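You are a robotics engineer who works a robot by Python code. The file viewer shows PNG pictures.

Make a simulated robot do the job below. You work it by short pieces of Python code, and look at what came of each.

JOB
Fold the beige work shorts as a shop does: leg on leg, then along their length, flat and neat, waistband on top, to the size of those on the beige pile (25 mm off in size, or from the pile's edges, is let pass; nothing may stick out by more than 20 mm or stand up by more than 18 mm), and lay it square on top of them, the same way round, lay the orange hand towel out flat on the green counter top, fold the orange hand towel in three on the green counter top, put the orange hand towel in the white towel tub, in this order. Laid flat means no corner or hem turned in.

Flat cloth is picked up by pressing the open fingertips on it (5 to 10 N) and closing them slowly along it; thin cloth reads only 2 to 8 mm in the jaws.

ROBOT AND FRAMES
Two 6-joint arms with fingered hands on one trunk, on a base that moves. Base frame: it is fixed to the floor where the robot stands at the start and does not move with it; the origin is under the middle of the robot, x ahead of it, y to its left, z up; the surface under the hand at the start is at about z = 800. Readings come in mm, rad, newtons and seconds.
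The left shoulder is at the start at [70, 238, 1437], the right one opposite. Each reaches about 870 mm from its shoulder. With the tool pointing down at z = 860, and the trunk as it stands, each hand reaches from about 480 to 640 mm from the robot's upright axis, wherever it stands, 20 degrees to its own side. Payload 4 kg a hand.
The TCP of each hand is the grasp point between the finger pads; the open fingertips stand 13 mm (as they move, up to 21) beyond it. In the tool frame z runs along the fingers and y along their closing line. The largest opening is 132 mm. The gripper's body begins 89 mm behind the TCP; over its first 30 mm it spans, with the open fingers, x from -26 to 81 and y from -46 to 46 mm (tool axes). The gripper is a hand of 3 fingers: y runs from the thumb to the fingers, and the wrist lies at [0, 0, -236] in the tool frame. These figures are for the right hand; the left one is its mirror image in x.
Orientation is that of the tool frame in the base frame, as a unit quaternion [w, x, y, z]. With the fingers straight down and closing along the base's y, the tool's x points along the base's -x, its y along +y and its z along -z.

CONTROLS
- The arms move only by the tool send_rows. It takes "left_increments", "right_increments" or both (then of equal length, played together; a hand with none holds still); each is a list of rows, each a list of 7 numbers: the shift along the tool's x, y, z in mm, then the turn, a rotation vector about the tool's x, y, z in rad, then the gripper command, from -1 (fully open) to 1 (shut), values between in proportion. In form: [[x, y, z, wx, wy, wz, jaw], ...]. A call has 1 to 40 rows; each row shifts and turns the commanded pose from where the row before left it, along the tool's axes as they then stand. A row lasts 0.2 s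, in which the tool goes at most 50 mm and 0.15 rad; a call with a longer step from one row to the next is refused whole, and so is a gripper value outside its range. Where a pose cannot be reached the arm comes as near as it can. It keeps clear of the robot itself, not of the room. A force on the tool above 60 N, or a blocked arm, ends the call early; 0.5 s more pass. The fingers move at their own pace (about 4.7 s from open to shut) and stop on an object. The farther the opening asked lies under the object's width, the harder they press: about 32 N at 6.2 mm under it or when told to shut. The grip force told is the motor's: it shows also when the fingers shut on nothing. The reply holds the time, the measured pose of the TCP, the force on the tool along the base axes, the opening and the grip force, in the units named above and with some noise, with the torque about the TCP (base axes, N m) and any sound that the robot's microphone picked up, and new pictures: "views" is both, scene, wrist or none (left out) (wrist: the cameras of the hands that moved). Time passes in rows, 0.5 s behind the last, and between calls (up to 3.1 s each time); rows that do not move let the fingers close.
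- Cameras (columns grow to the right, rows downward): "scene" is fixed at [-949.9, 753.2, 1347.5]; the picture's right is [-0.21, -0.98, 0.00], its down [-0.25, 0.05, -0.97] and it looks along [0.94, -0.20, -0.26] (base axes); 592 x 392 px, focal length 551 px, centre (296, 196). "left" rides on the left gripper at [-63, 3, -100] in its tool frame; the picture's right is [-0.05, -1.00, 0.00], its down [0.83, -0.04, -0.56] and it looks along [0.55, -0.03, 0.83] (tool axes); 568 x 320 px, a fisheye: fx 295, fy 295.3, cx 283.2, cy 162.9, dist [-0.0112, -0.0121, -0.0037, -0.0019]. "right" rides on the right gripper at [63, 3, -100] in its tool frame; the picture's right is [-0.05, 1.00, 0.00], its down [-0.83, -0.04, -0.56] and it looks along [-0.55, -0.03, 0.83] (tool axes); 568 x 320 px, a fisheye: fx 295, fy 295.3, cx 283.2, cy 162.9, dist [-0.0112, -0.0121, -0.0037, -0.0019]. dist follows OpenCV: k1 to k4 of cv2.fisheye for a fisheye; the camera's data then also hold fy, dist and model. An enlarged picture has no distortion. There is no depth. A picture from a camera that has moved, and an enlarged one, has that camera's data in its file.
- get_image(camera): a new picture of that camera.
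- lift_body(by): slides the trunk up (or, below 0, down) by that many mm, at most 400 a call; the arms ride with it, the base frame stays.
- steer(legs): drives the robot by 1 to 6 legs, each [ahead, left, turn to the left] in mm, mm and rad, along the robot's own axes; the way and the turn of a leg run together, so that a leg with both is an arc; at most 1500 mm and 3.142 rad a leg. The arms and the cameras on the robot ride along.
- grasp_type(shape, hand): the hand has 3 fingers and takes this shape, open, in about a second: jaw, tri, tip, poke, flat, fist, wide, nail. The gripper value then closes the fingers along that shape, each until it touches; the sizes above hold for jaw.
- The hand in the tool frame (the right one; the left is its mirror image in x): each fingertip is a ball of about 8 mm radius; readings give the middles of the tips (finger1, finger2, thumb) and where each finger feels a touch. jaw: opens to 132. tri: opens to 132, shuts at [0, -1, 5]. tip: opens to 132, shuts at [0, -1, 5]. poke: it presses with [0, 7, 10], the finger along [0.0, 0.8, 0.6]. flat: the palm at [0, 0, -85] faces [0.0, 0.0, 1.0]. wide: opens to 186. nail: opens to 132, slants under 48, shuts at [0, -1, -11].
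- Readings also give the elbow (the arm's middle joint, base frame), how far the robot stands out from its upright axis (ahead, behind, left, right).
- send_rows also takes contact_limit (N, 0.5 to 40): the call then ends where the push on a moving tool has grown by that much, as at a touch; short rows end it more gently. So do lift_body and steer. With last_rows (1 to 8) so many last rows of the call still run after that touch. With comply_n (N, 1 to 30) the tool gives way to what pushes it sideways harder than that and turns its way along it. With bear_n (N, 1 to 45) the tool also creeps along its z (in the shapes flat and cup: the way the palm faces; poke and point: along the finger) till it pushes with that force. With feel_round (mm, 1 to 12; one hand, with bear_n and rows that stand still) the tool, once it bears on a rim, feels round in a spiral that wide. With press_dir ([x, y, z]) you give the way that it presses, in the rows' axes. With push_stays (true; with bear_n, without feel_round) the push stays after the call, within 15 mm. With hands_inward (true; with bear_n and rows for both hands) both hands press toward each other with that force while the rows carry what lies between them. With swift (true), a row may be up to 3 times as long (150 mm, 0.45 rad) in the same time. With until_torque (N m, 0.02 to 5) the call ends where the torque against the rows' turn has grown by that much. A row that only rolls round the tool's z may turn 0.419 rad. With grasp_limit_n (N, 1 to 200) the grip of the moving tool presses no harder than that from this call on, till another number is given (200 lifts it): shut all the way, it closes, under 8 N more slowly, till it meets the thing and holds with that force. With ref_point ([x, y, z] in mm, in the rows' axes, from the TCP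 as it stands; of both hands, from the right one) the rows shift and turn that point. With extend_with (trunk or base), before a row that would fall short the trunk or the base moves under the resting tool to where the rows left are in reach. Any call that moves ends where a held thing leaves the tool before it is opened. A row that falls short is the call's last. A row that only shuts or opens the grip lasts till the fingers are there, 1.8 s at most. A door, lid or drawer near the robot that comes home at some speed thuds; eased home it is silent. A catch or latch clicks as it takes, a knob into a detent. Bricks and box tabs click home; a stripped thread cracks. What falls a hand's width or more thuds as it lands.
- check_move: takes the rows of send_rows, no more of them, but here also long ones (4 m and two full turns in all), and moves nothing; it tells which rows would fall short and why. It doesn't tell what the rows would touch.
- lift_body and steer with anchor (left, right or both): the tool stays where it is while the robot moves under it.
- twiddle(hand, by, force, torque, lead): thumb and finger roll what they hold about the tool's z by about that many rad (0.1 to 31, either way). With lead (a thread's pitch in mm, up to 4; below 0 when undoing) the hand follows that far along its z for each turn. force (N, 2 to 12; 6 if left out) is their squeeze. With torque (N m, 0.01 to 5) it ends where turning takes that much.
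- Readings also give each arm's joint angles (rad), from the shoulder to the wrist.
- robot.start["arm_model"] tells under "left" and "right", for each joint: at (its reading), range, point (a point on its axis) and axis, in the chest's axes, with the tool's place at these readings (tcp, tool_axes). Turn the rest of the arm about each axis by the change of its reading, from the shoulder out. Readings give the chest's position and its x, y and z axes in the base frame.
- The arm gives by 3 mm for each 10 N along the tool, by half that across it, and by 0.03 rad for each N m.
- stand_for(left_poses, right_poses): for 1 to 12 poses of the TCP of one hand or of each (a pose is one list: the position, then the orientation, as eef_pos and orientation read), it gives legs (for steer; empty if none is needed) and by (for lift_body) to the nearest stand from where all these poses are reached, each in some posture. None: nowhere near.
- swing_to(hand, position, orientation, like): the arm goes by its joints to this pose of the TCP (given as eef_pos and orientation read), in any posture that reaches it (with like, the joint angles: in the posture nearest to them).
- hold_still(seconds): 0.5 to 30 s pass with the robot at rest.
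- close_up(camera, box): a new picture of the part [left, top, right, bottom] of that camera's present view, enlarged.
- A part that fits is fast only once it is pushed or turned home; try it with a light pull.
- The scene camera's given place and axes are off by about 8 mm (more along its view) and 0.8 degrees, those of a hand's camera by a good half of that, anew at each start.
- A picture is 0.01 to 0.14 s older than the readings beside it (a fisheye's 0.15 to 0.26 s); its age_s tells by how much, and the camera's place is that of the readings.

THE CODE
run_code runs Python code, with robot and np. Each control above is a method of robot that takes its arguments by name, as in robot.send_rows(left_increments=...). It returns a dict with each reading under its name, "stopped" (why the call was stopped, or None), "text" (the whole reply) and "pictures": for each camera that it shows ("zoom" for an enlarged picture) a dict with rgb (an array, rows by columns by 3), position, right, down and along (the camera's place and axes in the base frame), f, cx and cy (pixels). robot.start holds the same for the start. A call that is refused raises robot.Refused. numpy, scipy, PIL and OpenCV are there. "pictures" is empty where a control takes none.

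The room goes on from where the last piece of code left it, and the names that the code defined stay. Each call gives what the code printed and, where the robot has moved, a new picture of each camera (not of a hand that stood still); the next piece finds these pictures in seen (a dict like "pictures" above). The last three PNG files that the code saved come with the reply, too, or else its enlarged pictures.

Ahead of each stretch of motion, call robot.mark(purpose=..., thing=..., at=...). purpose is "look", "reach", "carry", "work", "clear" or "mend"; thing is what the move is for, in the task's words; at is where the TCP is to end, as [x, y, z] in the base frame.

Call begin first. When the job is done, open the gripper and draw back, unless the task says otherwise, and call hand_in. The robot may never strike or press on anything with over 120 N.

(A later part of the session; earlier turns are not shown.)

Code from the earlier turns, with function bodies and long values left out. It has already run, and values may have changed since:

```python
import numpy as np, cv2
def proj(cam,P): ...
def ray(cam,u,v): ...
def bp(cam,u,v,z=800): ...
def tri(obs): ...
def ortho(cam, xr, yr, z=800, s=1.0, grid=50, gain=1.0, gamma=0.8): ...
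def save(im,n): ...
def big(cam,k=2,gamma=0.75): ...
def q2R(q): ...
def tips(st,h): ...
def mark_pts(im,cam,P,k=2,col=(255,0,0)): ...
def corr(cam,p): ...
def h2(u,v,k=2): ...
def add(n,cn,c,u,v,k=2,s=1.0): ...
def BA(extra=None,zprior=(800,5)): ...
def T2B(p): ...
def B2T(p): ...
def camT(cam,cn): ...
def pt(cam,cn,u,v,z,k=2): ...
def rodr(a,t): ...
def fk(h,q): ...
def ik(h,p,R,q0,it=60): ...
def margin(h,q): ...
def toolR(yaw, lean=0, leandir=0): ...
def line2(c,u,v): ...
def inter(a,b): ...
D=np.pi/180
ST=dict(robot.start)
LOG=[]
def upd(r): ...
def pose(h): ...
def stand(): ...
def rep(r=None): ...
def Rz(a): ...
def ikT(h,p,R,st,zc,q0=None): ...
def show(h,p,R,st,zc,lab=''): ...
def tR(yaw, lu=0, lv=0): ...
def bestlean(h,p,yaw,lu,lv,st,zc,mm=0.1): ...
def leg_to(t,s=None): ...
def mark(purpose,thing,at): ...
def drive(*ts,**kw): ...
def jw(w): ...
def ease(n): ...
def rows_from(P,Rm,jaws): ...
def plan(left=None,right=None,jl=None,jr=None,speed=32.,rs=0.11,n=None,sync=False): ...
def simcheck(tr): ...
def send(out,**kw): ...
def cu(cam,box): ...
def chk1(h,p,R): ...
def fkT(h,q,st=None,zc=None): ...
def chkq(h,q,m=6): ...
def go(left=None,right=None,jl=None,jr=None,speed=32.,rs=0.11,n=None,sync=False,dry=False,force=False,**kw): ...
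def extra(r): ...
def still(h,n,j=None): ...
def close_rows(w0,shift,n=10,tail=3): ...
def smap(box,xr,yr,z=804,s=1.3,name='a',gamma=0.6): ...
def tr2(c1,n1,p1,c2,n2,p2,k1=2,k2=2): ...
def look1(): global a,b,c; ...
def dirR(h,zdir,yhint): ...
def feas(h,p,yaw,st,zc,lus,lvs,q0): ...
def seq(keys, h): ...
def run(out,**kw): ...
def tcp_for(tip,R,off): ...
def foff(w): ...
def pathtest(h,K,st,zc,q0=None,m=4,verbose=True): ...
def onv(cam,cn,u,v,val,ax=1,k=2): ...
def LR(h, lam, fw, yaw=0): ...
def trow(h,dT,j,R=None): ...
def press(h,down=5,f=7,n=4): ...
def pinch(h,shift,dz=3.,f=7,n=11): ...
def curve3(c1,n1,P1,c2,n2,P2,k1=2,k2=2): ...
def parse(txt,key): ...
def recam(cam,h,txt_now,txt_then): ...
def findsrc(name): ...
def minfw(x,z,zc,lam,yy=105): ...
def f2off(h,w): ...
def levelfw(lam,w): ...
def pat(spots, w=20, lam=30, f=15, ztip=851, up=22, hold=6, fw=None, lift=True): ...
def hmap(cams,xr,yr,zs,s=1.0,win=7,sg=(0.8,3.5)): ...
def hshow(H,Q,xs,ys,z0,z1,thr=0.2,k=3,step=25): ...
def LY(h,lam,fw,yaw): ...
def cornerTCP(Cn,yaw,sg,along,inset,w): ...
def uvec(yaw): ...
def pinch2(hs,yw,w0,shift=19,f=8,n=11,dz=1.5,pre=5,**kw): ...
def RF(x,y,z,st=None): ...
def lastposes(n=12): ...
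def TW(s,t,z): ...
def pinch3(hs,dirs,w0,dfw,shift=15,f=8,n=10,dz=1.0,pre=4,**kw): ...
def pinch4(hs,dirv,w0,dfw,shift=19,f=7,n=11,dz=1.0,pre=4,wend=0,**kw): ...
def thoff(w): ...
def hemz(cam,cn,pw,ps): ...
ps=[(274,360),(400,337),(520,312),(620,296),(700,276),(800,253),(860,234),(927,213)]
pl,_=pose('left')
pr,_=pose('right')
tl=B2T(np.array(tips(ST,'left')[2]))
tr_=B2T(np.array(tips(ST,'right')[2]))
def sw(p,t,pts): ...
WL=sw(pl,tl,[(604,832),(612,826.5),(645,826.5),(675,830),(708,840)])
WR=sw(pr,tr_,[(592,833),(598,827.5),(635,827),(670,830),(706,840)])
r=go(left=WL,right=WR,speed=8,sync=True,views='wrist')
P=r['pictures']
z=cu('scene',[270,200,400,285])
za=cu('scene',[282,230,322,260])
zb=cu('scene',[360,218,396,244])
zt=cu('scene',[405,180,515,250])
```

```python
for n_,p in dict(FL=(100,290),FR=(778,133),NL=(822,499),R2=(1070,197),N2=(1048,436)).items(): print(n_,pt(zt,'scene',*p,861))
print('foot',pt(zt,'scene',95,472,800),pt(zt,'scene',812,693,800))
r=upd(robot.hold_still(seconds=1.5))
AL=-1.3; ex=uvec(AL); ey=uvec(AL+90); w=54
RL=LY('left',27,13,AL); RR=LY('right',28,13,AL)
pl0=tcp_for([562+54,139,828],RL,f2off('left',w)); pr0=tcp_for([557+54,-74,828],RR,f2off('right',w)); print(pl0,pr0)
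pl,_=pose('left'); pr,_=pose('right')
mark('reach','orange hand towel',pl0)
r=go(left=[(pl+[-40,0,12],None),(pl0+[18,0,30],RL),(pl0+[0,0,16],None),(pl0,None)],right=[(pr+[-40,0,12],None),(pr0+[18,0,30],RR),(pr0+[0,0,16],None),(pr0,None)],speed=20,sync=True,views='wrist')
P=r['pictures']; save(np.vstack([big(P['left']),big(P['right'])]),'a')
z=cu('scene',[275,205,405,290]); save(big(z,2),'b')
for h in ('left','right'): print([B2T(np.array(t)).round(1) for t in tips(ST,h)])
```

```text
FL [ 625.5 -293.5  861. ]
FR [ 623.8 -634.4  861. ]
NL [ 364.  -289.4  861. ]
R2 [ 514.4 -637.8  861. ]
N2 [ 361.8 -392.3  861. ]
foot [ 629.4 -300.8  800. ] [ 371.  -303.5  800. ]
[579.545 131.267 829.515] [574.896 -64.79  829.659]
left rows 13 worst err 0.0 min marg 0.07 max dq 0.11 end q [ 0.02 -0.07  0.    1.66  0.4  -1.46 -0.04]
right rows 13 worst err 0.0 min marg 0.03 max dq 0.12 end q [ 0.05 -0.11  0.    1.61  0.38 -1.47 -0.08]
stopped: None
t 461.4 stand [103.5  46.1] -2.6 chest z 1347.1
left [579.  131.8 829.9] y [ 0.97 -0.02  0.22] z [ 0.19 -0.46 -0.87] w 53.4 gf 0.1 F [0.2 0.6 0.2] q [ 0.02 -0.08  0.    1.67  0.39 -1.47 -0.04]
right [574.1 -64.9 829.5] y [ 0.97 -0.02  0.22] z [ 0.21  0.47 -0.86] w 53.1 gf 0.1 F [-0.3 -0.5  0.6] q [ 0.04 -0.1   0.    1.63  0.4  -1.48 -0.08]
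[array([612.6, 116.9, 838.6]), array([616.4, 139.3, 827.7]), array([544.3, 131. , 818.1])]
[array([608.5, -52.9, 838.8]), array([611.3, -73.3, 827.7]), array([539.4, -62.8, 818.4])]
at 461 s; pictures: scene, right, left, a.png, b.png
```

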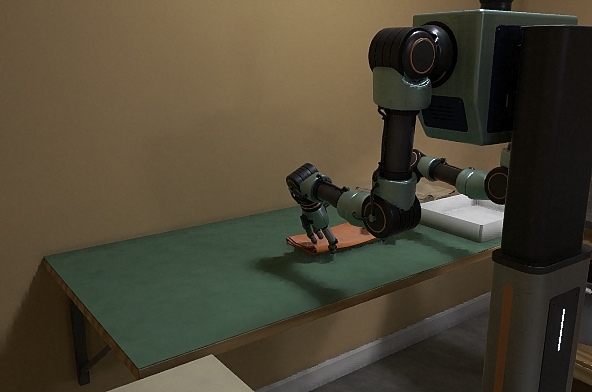

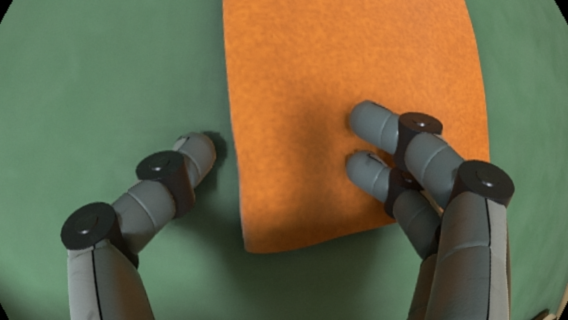

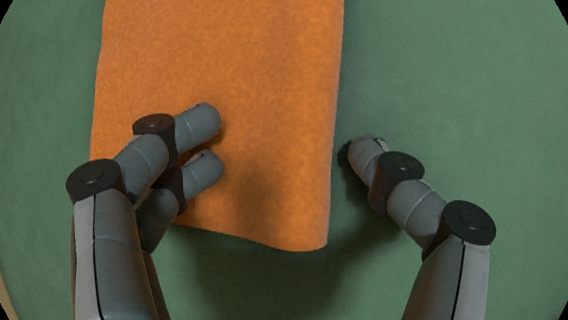

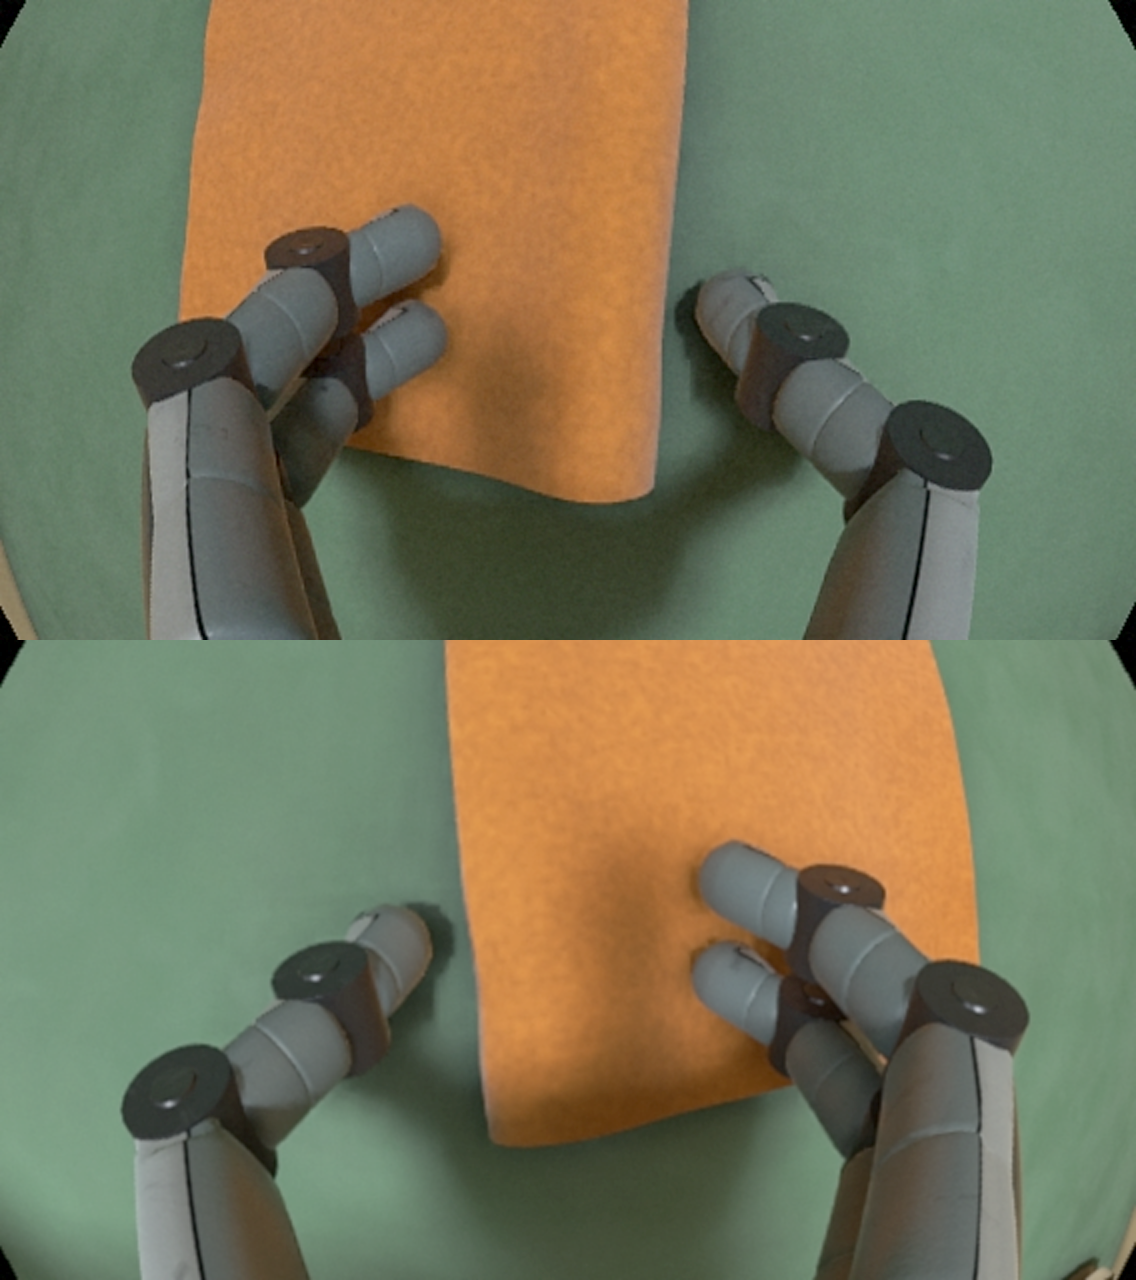

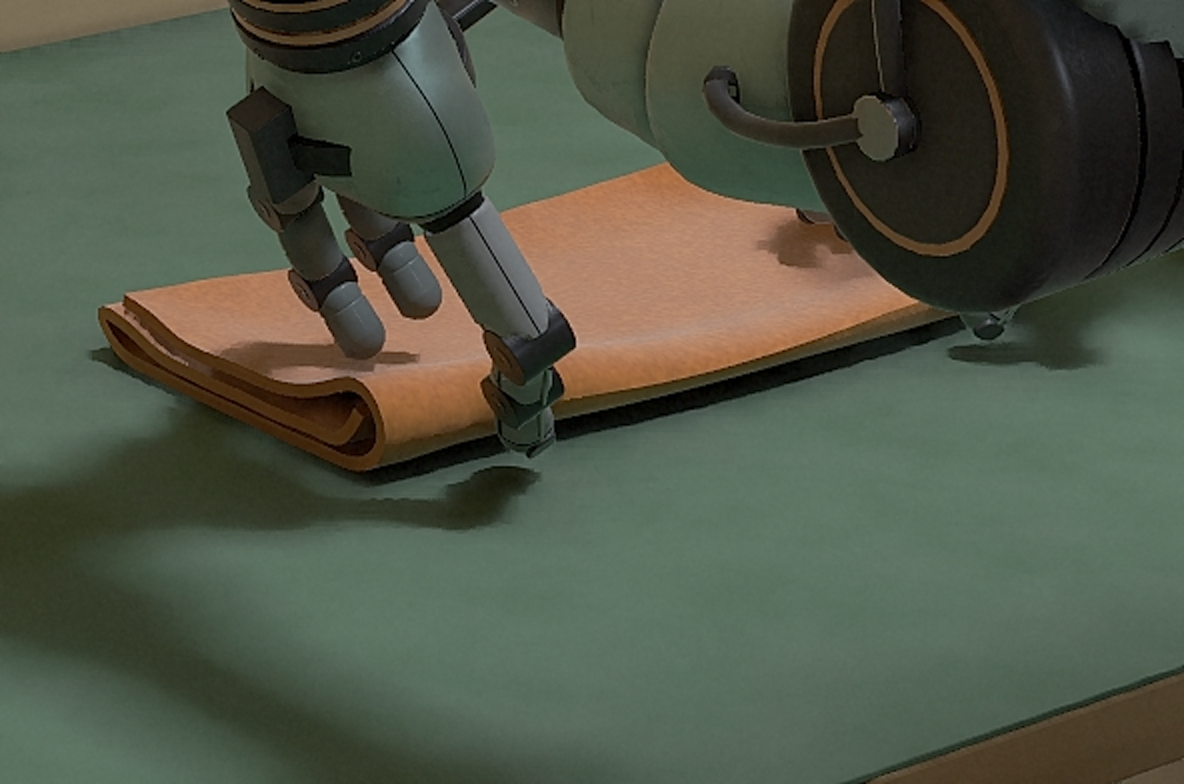

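```python
out={}
for h,lam in (('left',27),('right',28)):
    p,R=pose(h); f2=p+R@np.array(f2off(h,54)); f2[2]=819.5
    keys=[(tcp_for(f2,R,f2off(h,54)),R,54,3),(None,None,54,1)]
    for w_,fw,n_ in ((44,14.5,3),(34,15.5,3),(24,14,3),(12,12,3)):
        Rn=LY(h,lam,fw,AL); keys.append((tcp_for(f2+[0,0,0.5],Rn,f2off(h,w_)),Rn,w_,n_))
    keys+=[(None,None,0,2),(None,None,0,2)]
    out[h]=seq(keys,h)
mark('work','orange hand towel',tcp_for([616,139,820],LY('left',27,12,AL),f2off('left',12)))
r=run(out,views='wrist',grasp_limit_n=11)
P=r['pictures']; save(np.vstack([big(P['left']),big(P['right'])]),'a')
z=cu('scene',[278,218,348,264]); save(big(z,2),'b')
for h in ('left','right'): print([B2T(np.array(t)).round(1) for t in tips(ST,h)])
```

```text
stopped: None
t 466.2 stand [103.6  46.2] -2.6 chest z 1347.1
left [600.1 130.9 827.5] y [ 0.98 -0.02  0.21] z [ 0.18 -0.46 -0.87] w 11.0 gf 11.1 F [-0.2 -0.   1.9] q [ 0.09 -0.08  0.    1.58  0.39 -1.46 -0.04]
right [594.8 -65.1 827. ] y [ 0.98 -0.03  0.21] z [ 0.2   0.46 -0.86] w 17.1 gf 5.3 F [ 0.1 -0.   1.9] q [ 0.11 -0.1   0.    1.55  0.39 -1.46 -0.07]
  >> left_mean force: [-0.31, -0.21, 1.38]
  >> right_mean force: [-0.08, -0.05, 1.84]
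[array([609.7, 118.3, 831.8]), array([614.9, 139.8, 821.1]), array([590.5, 129.9, 822.5])]
[array([608.6, -53.7, 831.2]), array([612.1, -74.9, 821.2]), array([580.4, -63.4, 820.8])]
at 466 s; pictures: scene, right, left, a.png, b.png
```

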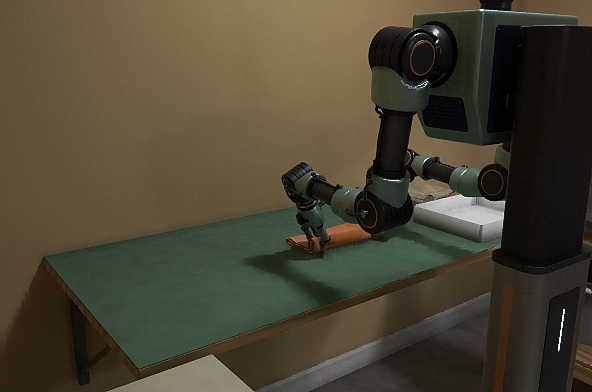

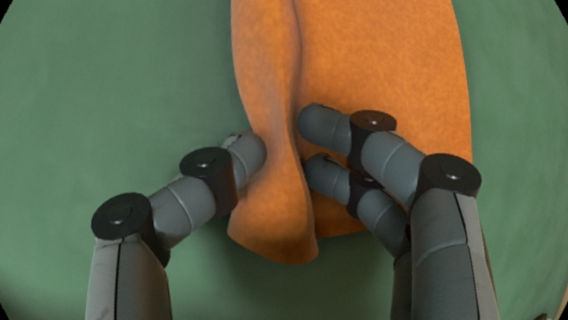

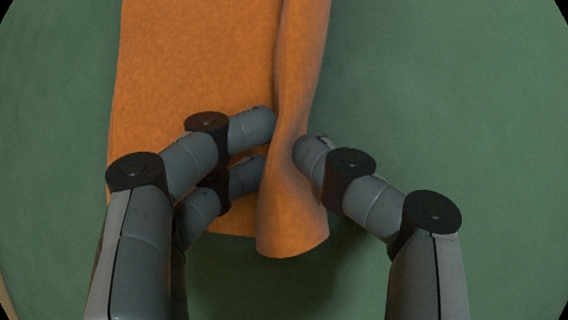

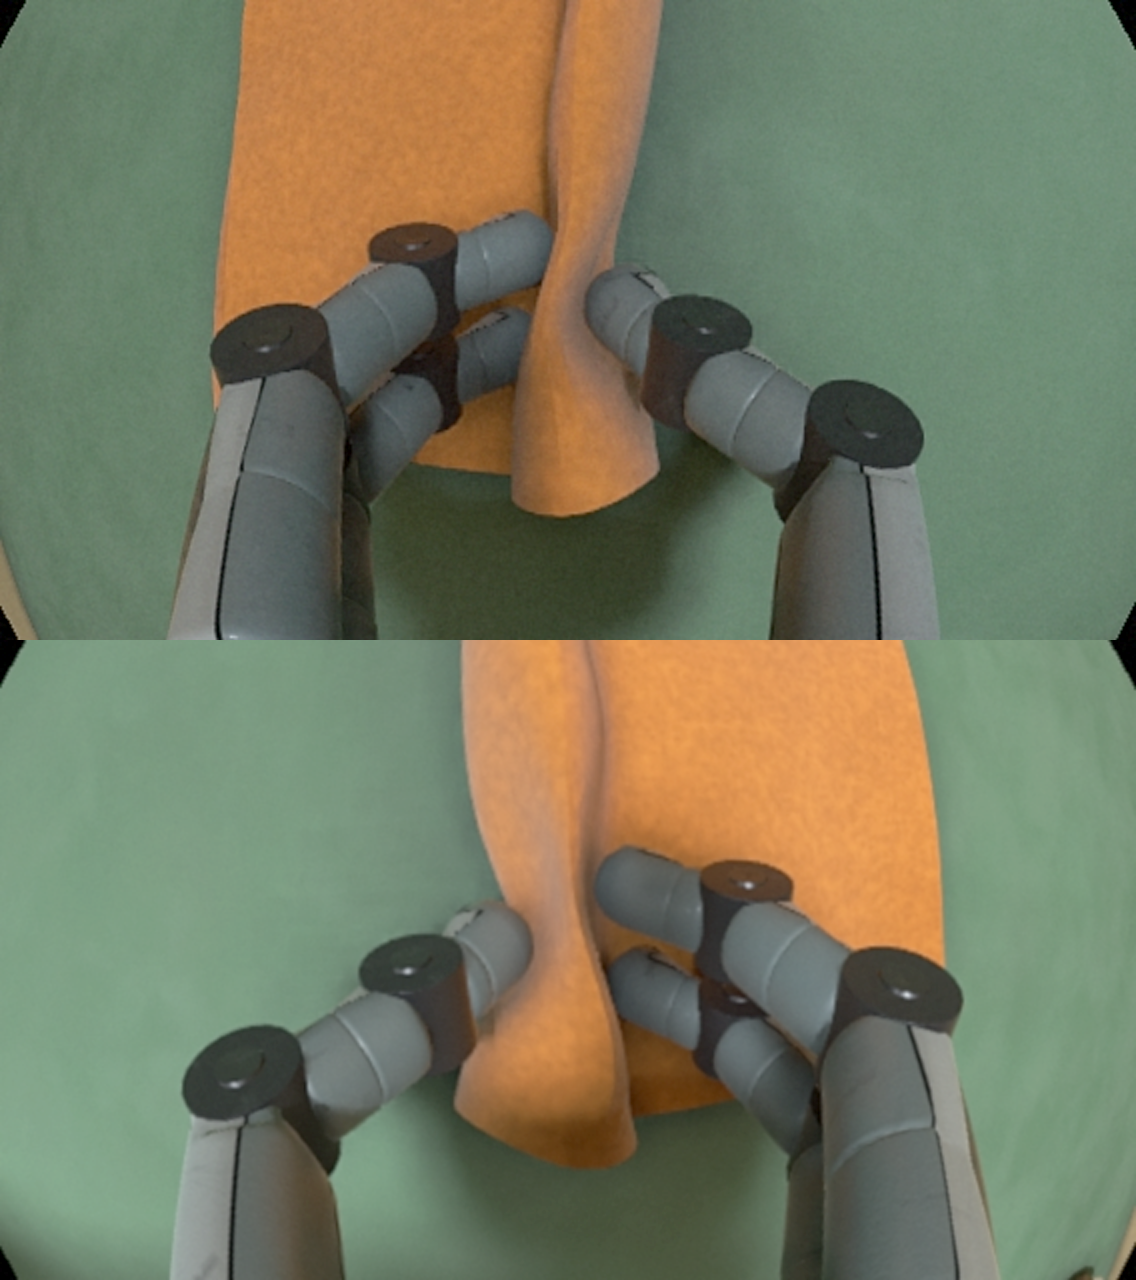

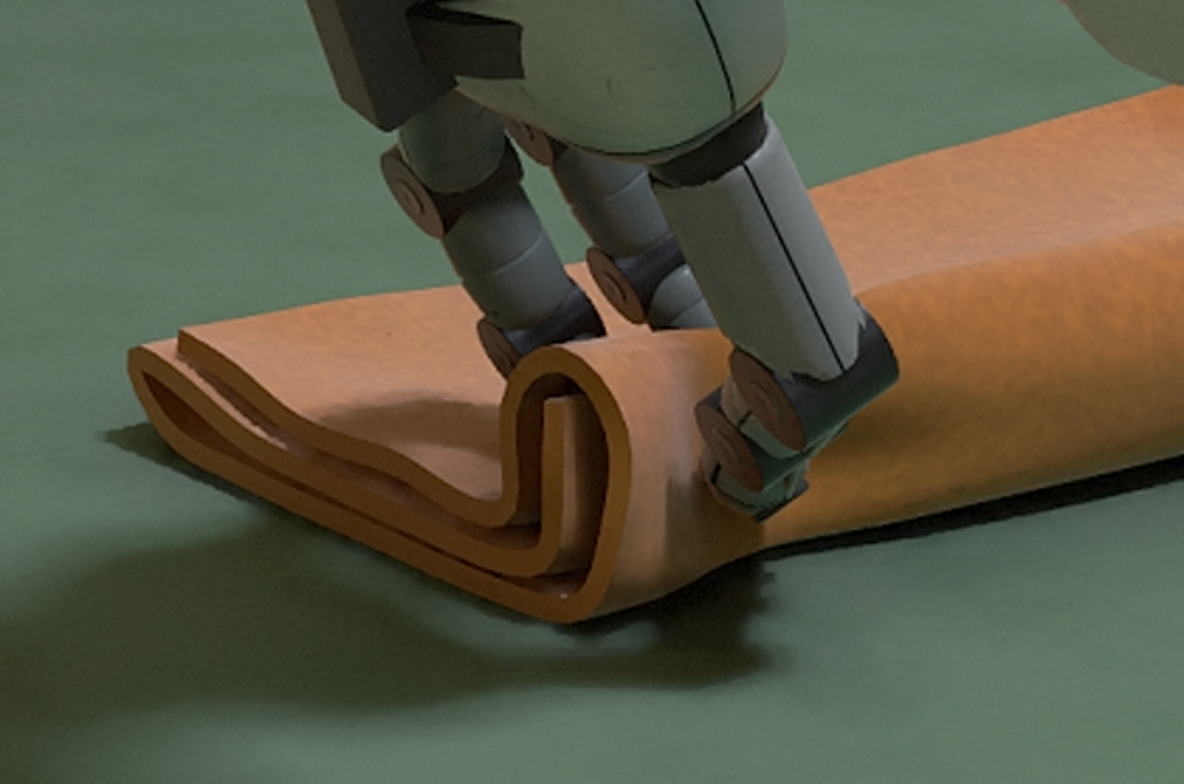

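```python
pl,_=pose('left'); pr,_=pose('right')
for h,v_ in (('left',131),('right',-65)):
    show(h,np.array([590,v_,1005.]),LY(h,28,14,AL),stand(),1347); show(h,np.array([475,v_,830.]),LY(h,28,14,AL),stand(),1347)
mark('carry','orange hand towel',[595,131,1005])
r=go(left=[(pl+[3,0,25],None),(pl+[8,0,110],None),((596,131,1005),LY('left',28,14,AL))],right=[(pr+[3,0,25],None),(pr+[8,0,110],None),((591,-65,1005),LY('right',29,14,AL))],speed=13,sync=True,views='wrist')
P=r['pictures']; save(np.vstack([big(P['left']),big(P['right'])]),'a')
z=cu('scene',[270,150,420,270]); save(big(z,2),'b')
```

```text
left [ 590.  131. 1005.] err 0.0 marg 0.06 [ 0.2  -0.09  0.    2.02  0.42 -1.94  0.18]
 left [475. 131. 830.] err 0.0 marg 0.04 [-0.31 -0.11  0.    1.97  0.39 -1.44 -0.09]
 right [ 590.  -65. 1005.] err 9.3 marg 0.00 [ 0.24 -0.15  0.    1.96  0.35 -1.95  0.11]
 right [475. -65. 830.] err 0.0 marg 0.01 [-0.27 -0.14  0.    1.93  0.37 -1.47 -0.14]
left rows 17 worst err 0.0 min marg 0.06 max dq 0.04 end q [ 0.21 -0.09  0.    2.    0.42 -1.93  0.18]
right rows 17 worst err 0.0 min marg 0.00 max dq 0.04 end q [ 0.24 -0.15  0.    1.96  0.39 -1.94  0.12]
stopped: None
t 469.9 stand [103.5  46.1] -2.6 chest z 1347.0
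left [ 596.   131.2 1004.4] y [ 0.97 -0.02  0.24] z [ 0.2  -0.47 -0.86] w 10.4 gf 10.6 F [-0.1  0.  -0.1] q [ 0.21 -0.11  0.    2.01  0.4  -1.94  0.17]
right [ 591.8  -65.7 1004.5] y [ 0.97 -0.02  0.24] z [ 0.22  0.48 -0.85] w 11.3 gf 5.1 F [-0.4 -0.1  0.7] q [ 0.23 -0.13  0.    1.97  0.41 -1.94  0.13]
at 471 s; pictures: scene, right, left, a.png, b.png
```

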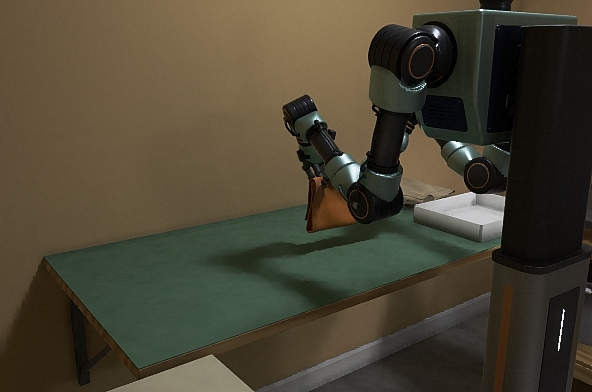

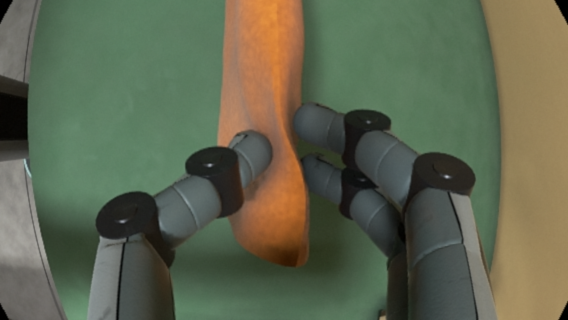

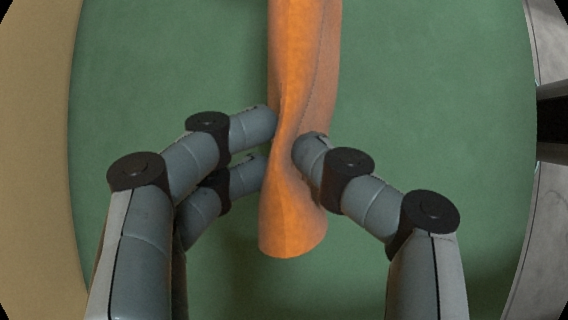

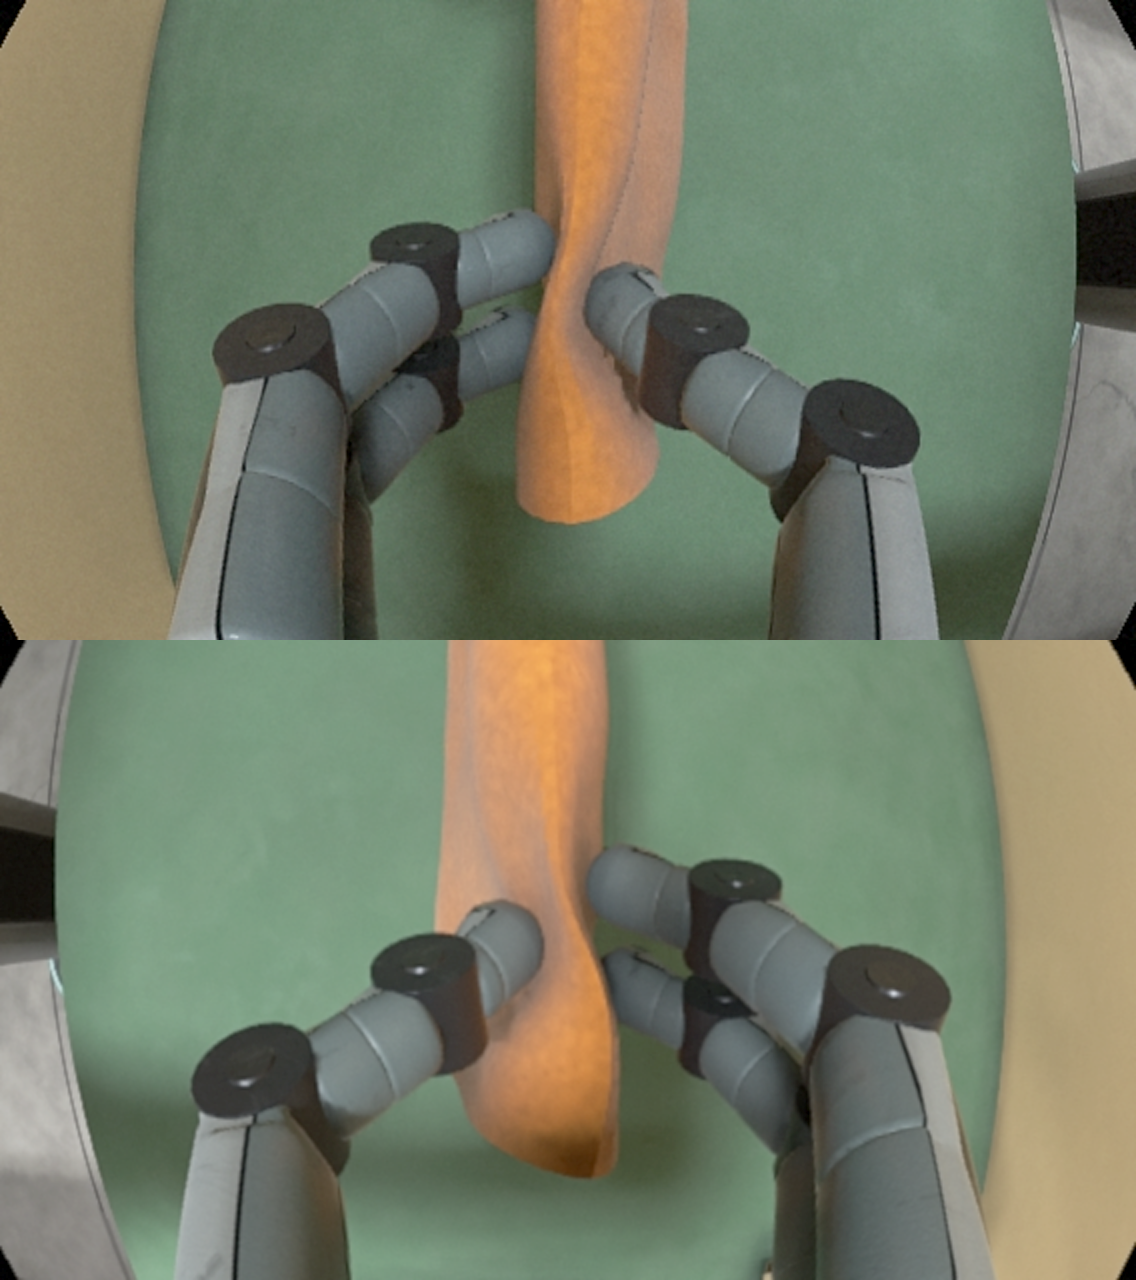

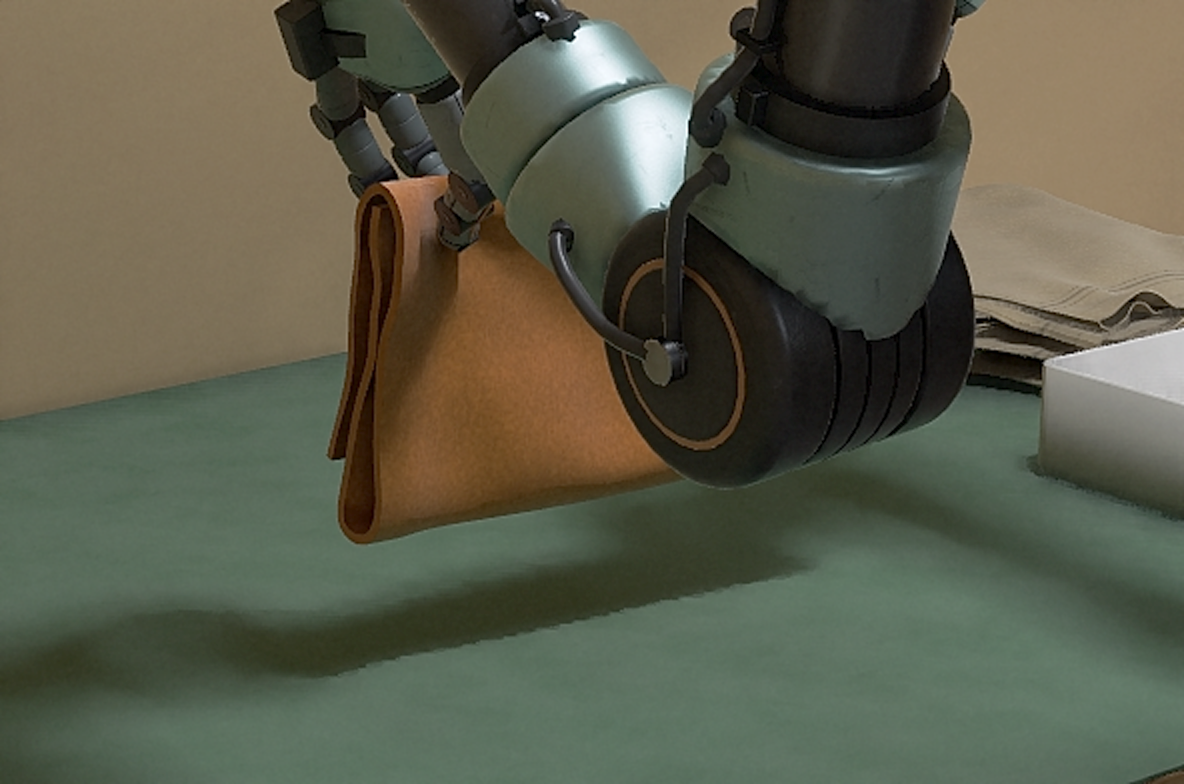

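```python
for p in [(355,543),(331,457),(378,181),(380,207)]: print(p,onv(z,'scene',*p,169,1).round(1))
print(onv(z,'scene',660,482,33,1).round(1), pt(z,'scene',660,482,870))
print([ (h,B2T(np.array(ST[h+'_elbow'])).round(0)) for h in ('left','right')])
print([l for l in LOG[-1].split('\n') if 'stands out' in l])
```

```text
(355, 543) [603.6 169.  861.9]
(331, 457) [620.8 169.  896.2]
(378, 181) [ 590.6  169.  1023.1]
(380, 207) [ 589.1  169.  1012.3]
[559.8  33.  875.1] [571.7  21.8 870. ]
[('left', array([ 276.,  243., 1042.])), ('right', array([ 266., -157., 1045.]))]
['stands out: [540.0, 260.0, 300.0, 300.0]']
at 471 s; pictures: none, as the robot has not moved
```

```python
mark('carry','orange hand towel',[584,-367,1045])
upd(robot.lift_body(by=40))
r=drive([92,-454.5,-2.3*D],contact_limit=15)
Lc=robot.get_image(camera='left')['pictures']['left']; Rc=robot.get_image(camera='right')['pictures']['right']
save(np.vstack([big(Lc),big(Rc)]),'a')
z=cu('scene',[390,135,540,255]); save(big(z,2),'b')
save(np.hstack([ortho(camT(Lc,'left'),(320,720),(-680,-250),z=861,s=1.8,grid=25),ortho(camT(Rc,'right'),(320,720),(-680,-250),z=861,s=1.8,grid=25)]),'c')
```

```text
stopped: None
t 482.1 stand [  88.5 -454.8] -2.1 chest z 1387.0
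left [ 586.1 -371.1 1044.7] y [ 0.97 -0.02  0.24] z [ 0.2  -0.47 -0.86] w 10.4 gf 11.3 F [-0.1  0.   0.1] q [ 0.21 -0.11  0.    2.01  0.4  -1.94  0.17]
right [ 582.8 -568.2 1044.6] y [ 0.97 -0.01  0.24] z [ 0.21  0.48 -0.85] w 11.3 gf 4.7 F [-0.2 -0.2  0.4] q [ 0.23 -0.13  0.    1.97  0.41 -1.94  0.13]
at 482 s; pictures: scene, right, left, a.png, b.png, c.png
```

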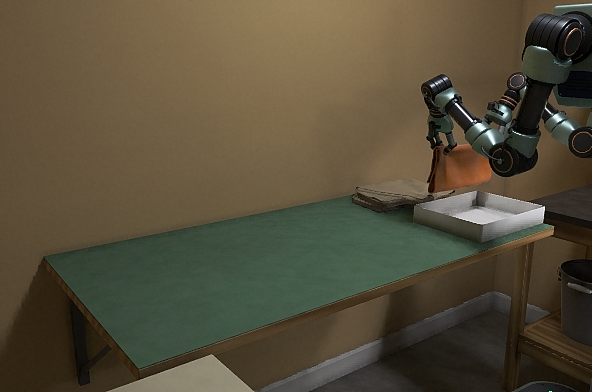

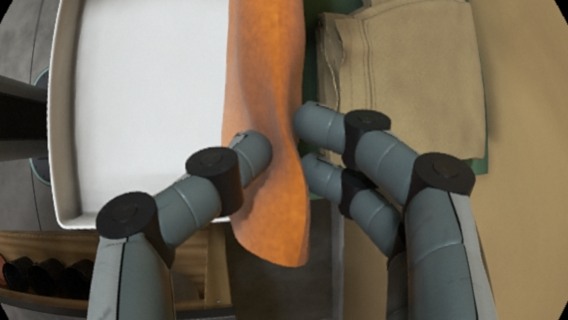

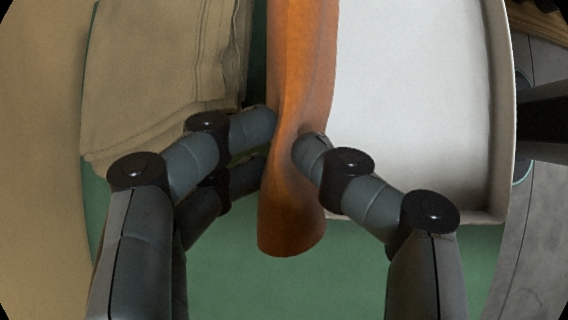

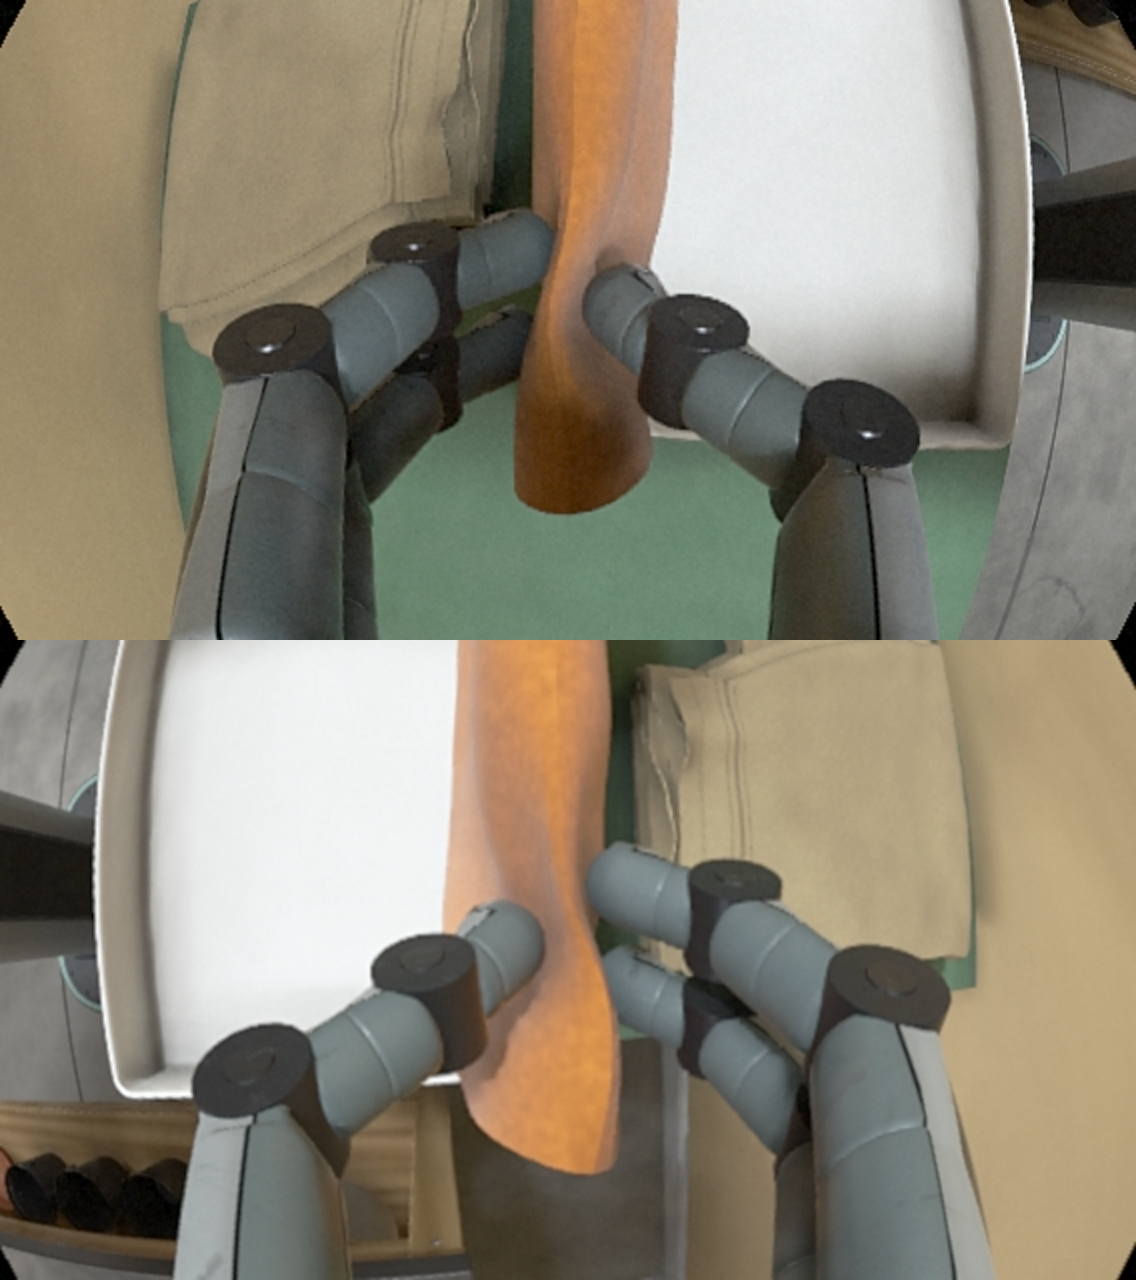

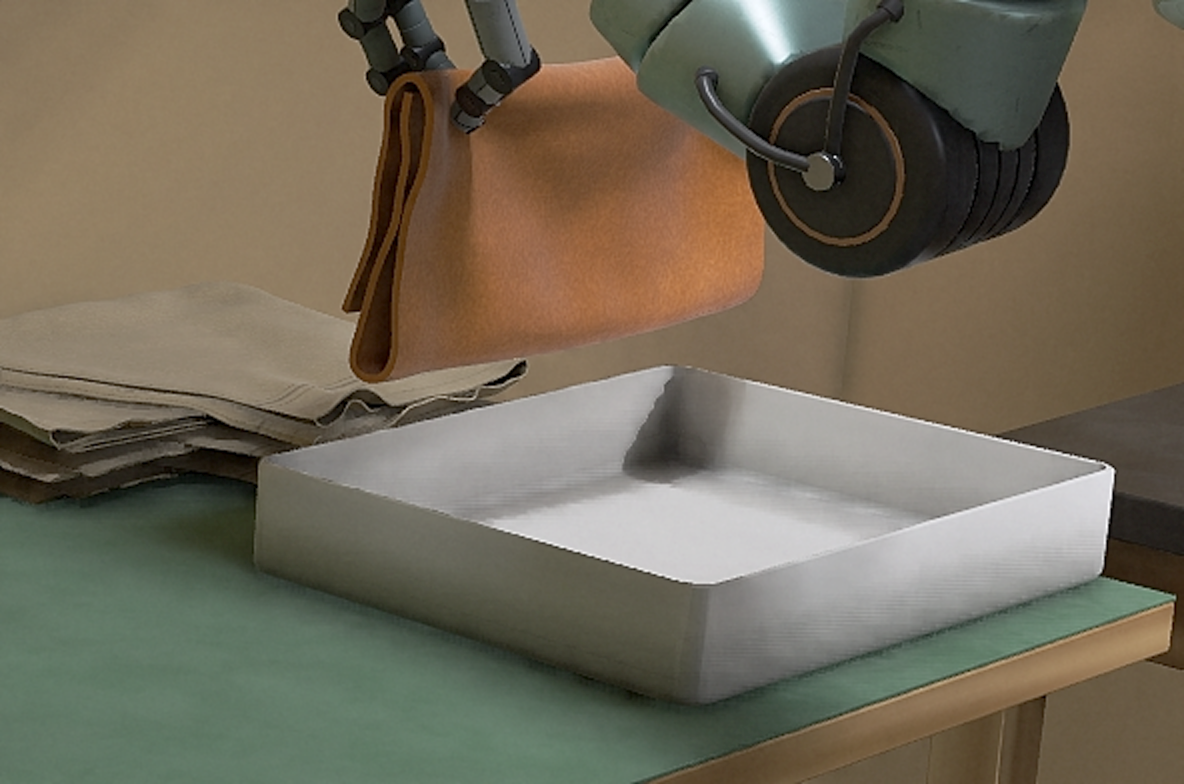

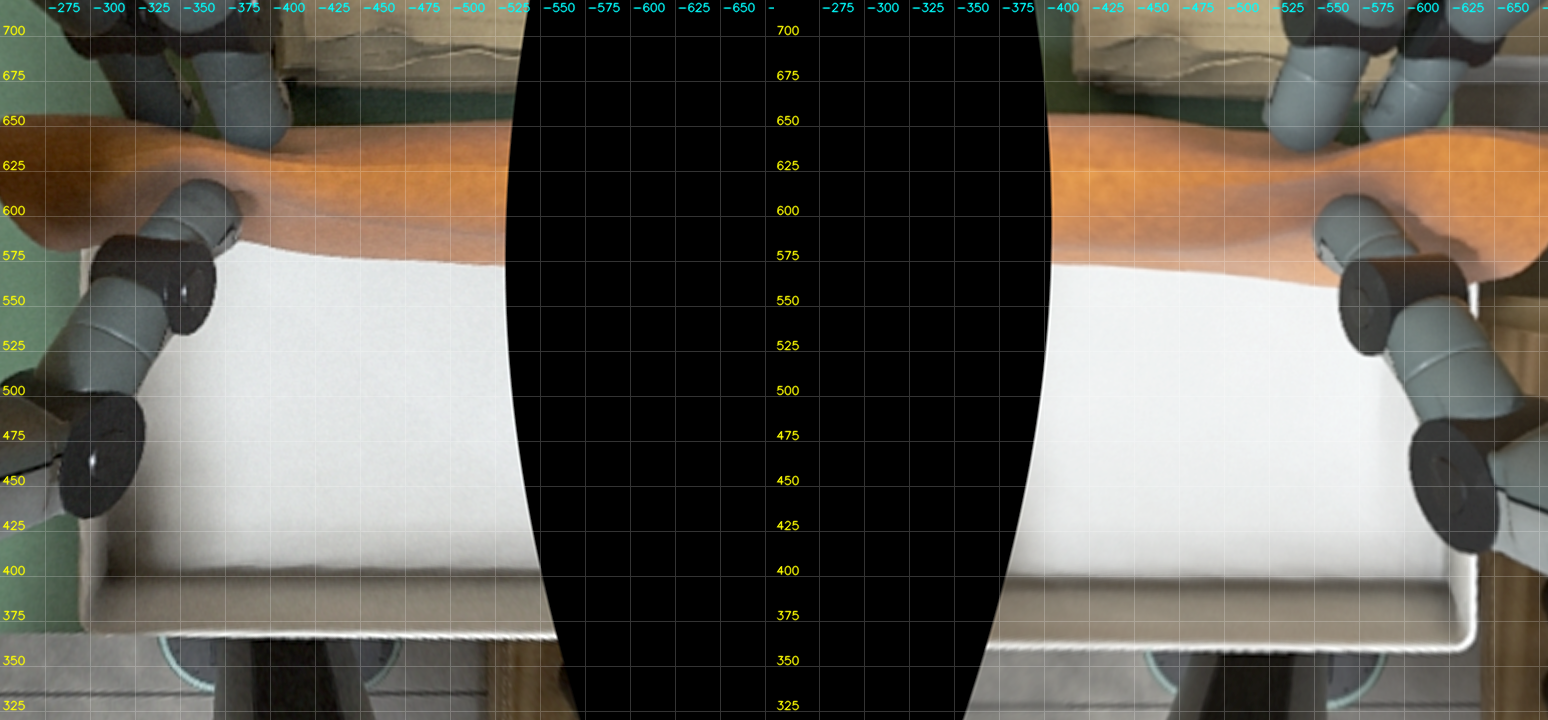

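```python
AL=-0.9
pts=[(589,1000,14),(591,950,14),(570,930,14),(540,904,13.5),(504,870,13),(480,845,12.5),(469,832,12)]
mark('carry','orange hand towel',[470.5,-370,832])
r=go(left=[((u_+1.5,-370,z_),LY('left',28,fw,AL)) for u_,z_,fw in pts],right=[((u_-1.5,-566.5,z_),LY('right',29,fw,AL)) for u_,z_,fw in pts],speed=11,sync=True,views='wrist')
P=r['pictures']; save(np.vstack([big(P['left']),big(P['right'])]),'a')
z=cu('scene',[405,170,555,260]); save(big(z,2),'b')
save(np.hstack([ortho(camT(P['left'],'left'),(340,660),(-660,-270),z=818,s=2,grid=25),ortho(camT(P['right'],'right'),(340,660),(-660,-270),z=818,s=2,grid=25)]),'c')
for h in ('left','right'): print([B2T(np.array(t)).round(1) for t in tips(ST,h)])
```

```text
left rows 28 worst err 0.0 min marg 0.04 max dq 0.03 end q [-0.25 -0.1   0.    1.8   0.4  -1.37 -0.11]
right rows 28 worst err 0.0 min marg 0.03 max dq 0.03 end q [-0.22 -0.09  0.    1.77  0.44 -1.39 -0.14]
stopped: None
t 488.3 stand [  88.4 -454.5] -2.1 chest z 1387.1
left [ 469.8 -370.3  832.9] y [ 0.98 -0.02  0.21] z [ 0.17 -0.47 -0.87] w 10.4 gf 11.4 F [0.5 0.4 1.9] q [-0.27 -0.1   0.    1.83  0.4  -1.38 -0.11]
right [ 467.4 -565.7  833.1] y [ 0.98 -0.01  0.21] z [ 0.19  0.48 -0.85] w 11.0 gf 8.7 F [ 0.1 -0.5  3.2] q [-0.24 -0.1   0.    1.8   0.43 -1.39 -0.16]
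[array([ 479.5, -382.8,  837.4]), array([ 483.5, -361.2,  826.5]), array([ 460.2, -371.4,  828. ])]
[array([ 479.2, -553. ,  836.6]), array([ 481.8, -573.6,  826.4]), array([ 455.3, -563.9,  827.6])]
at 488 s; pictures: scene, right, left, a.png, b.png, c.png
```

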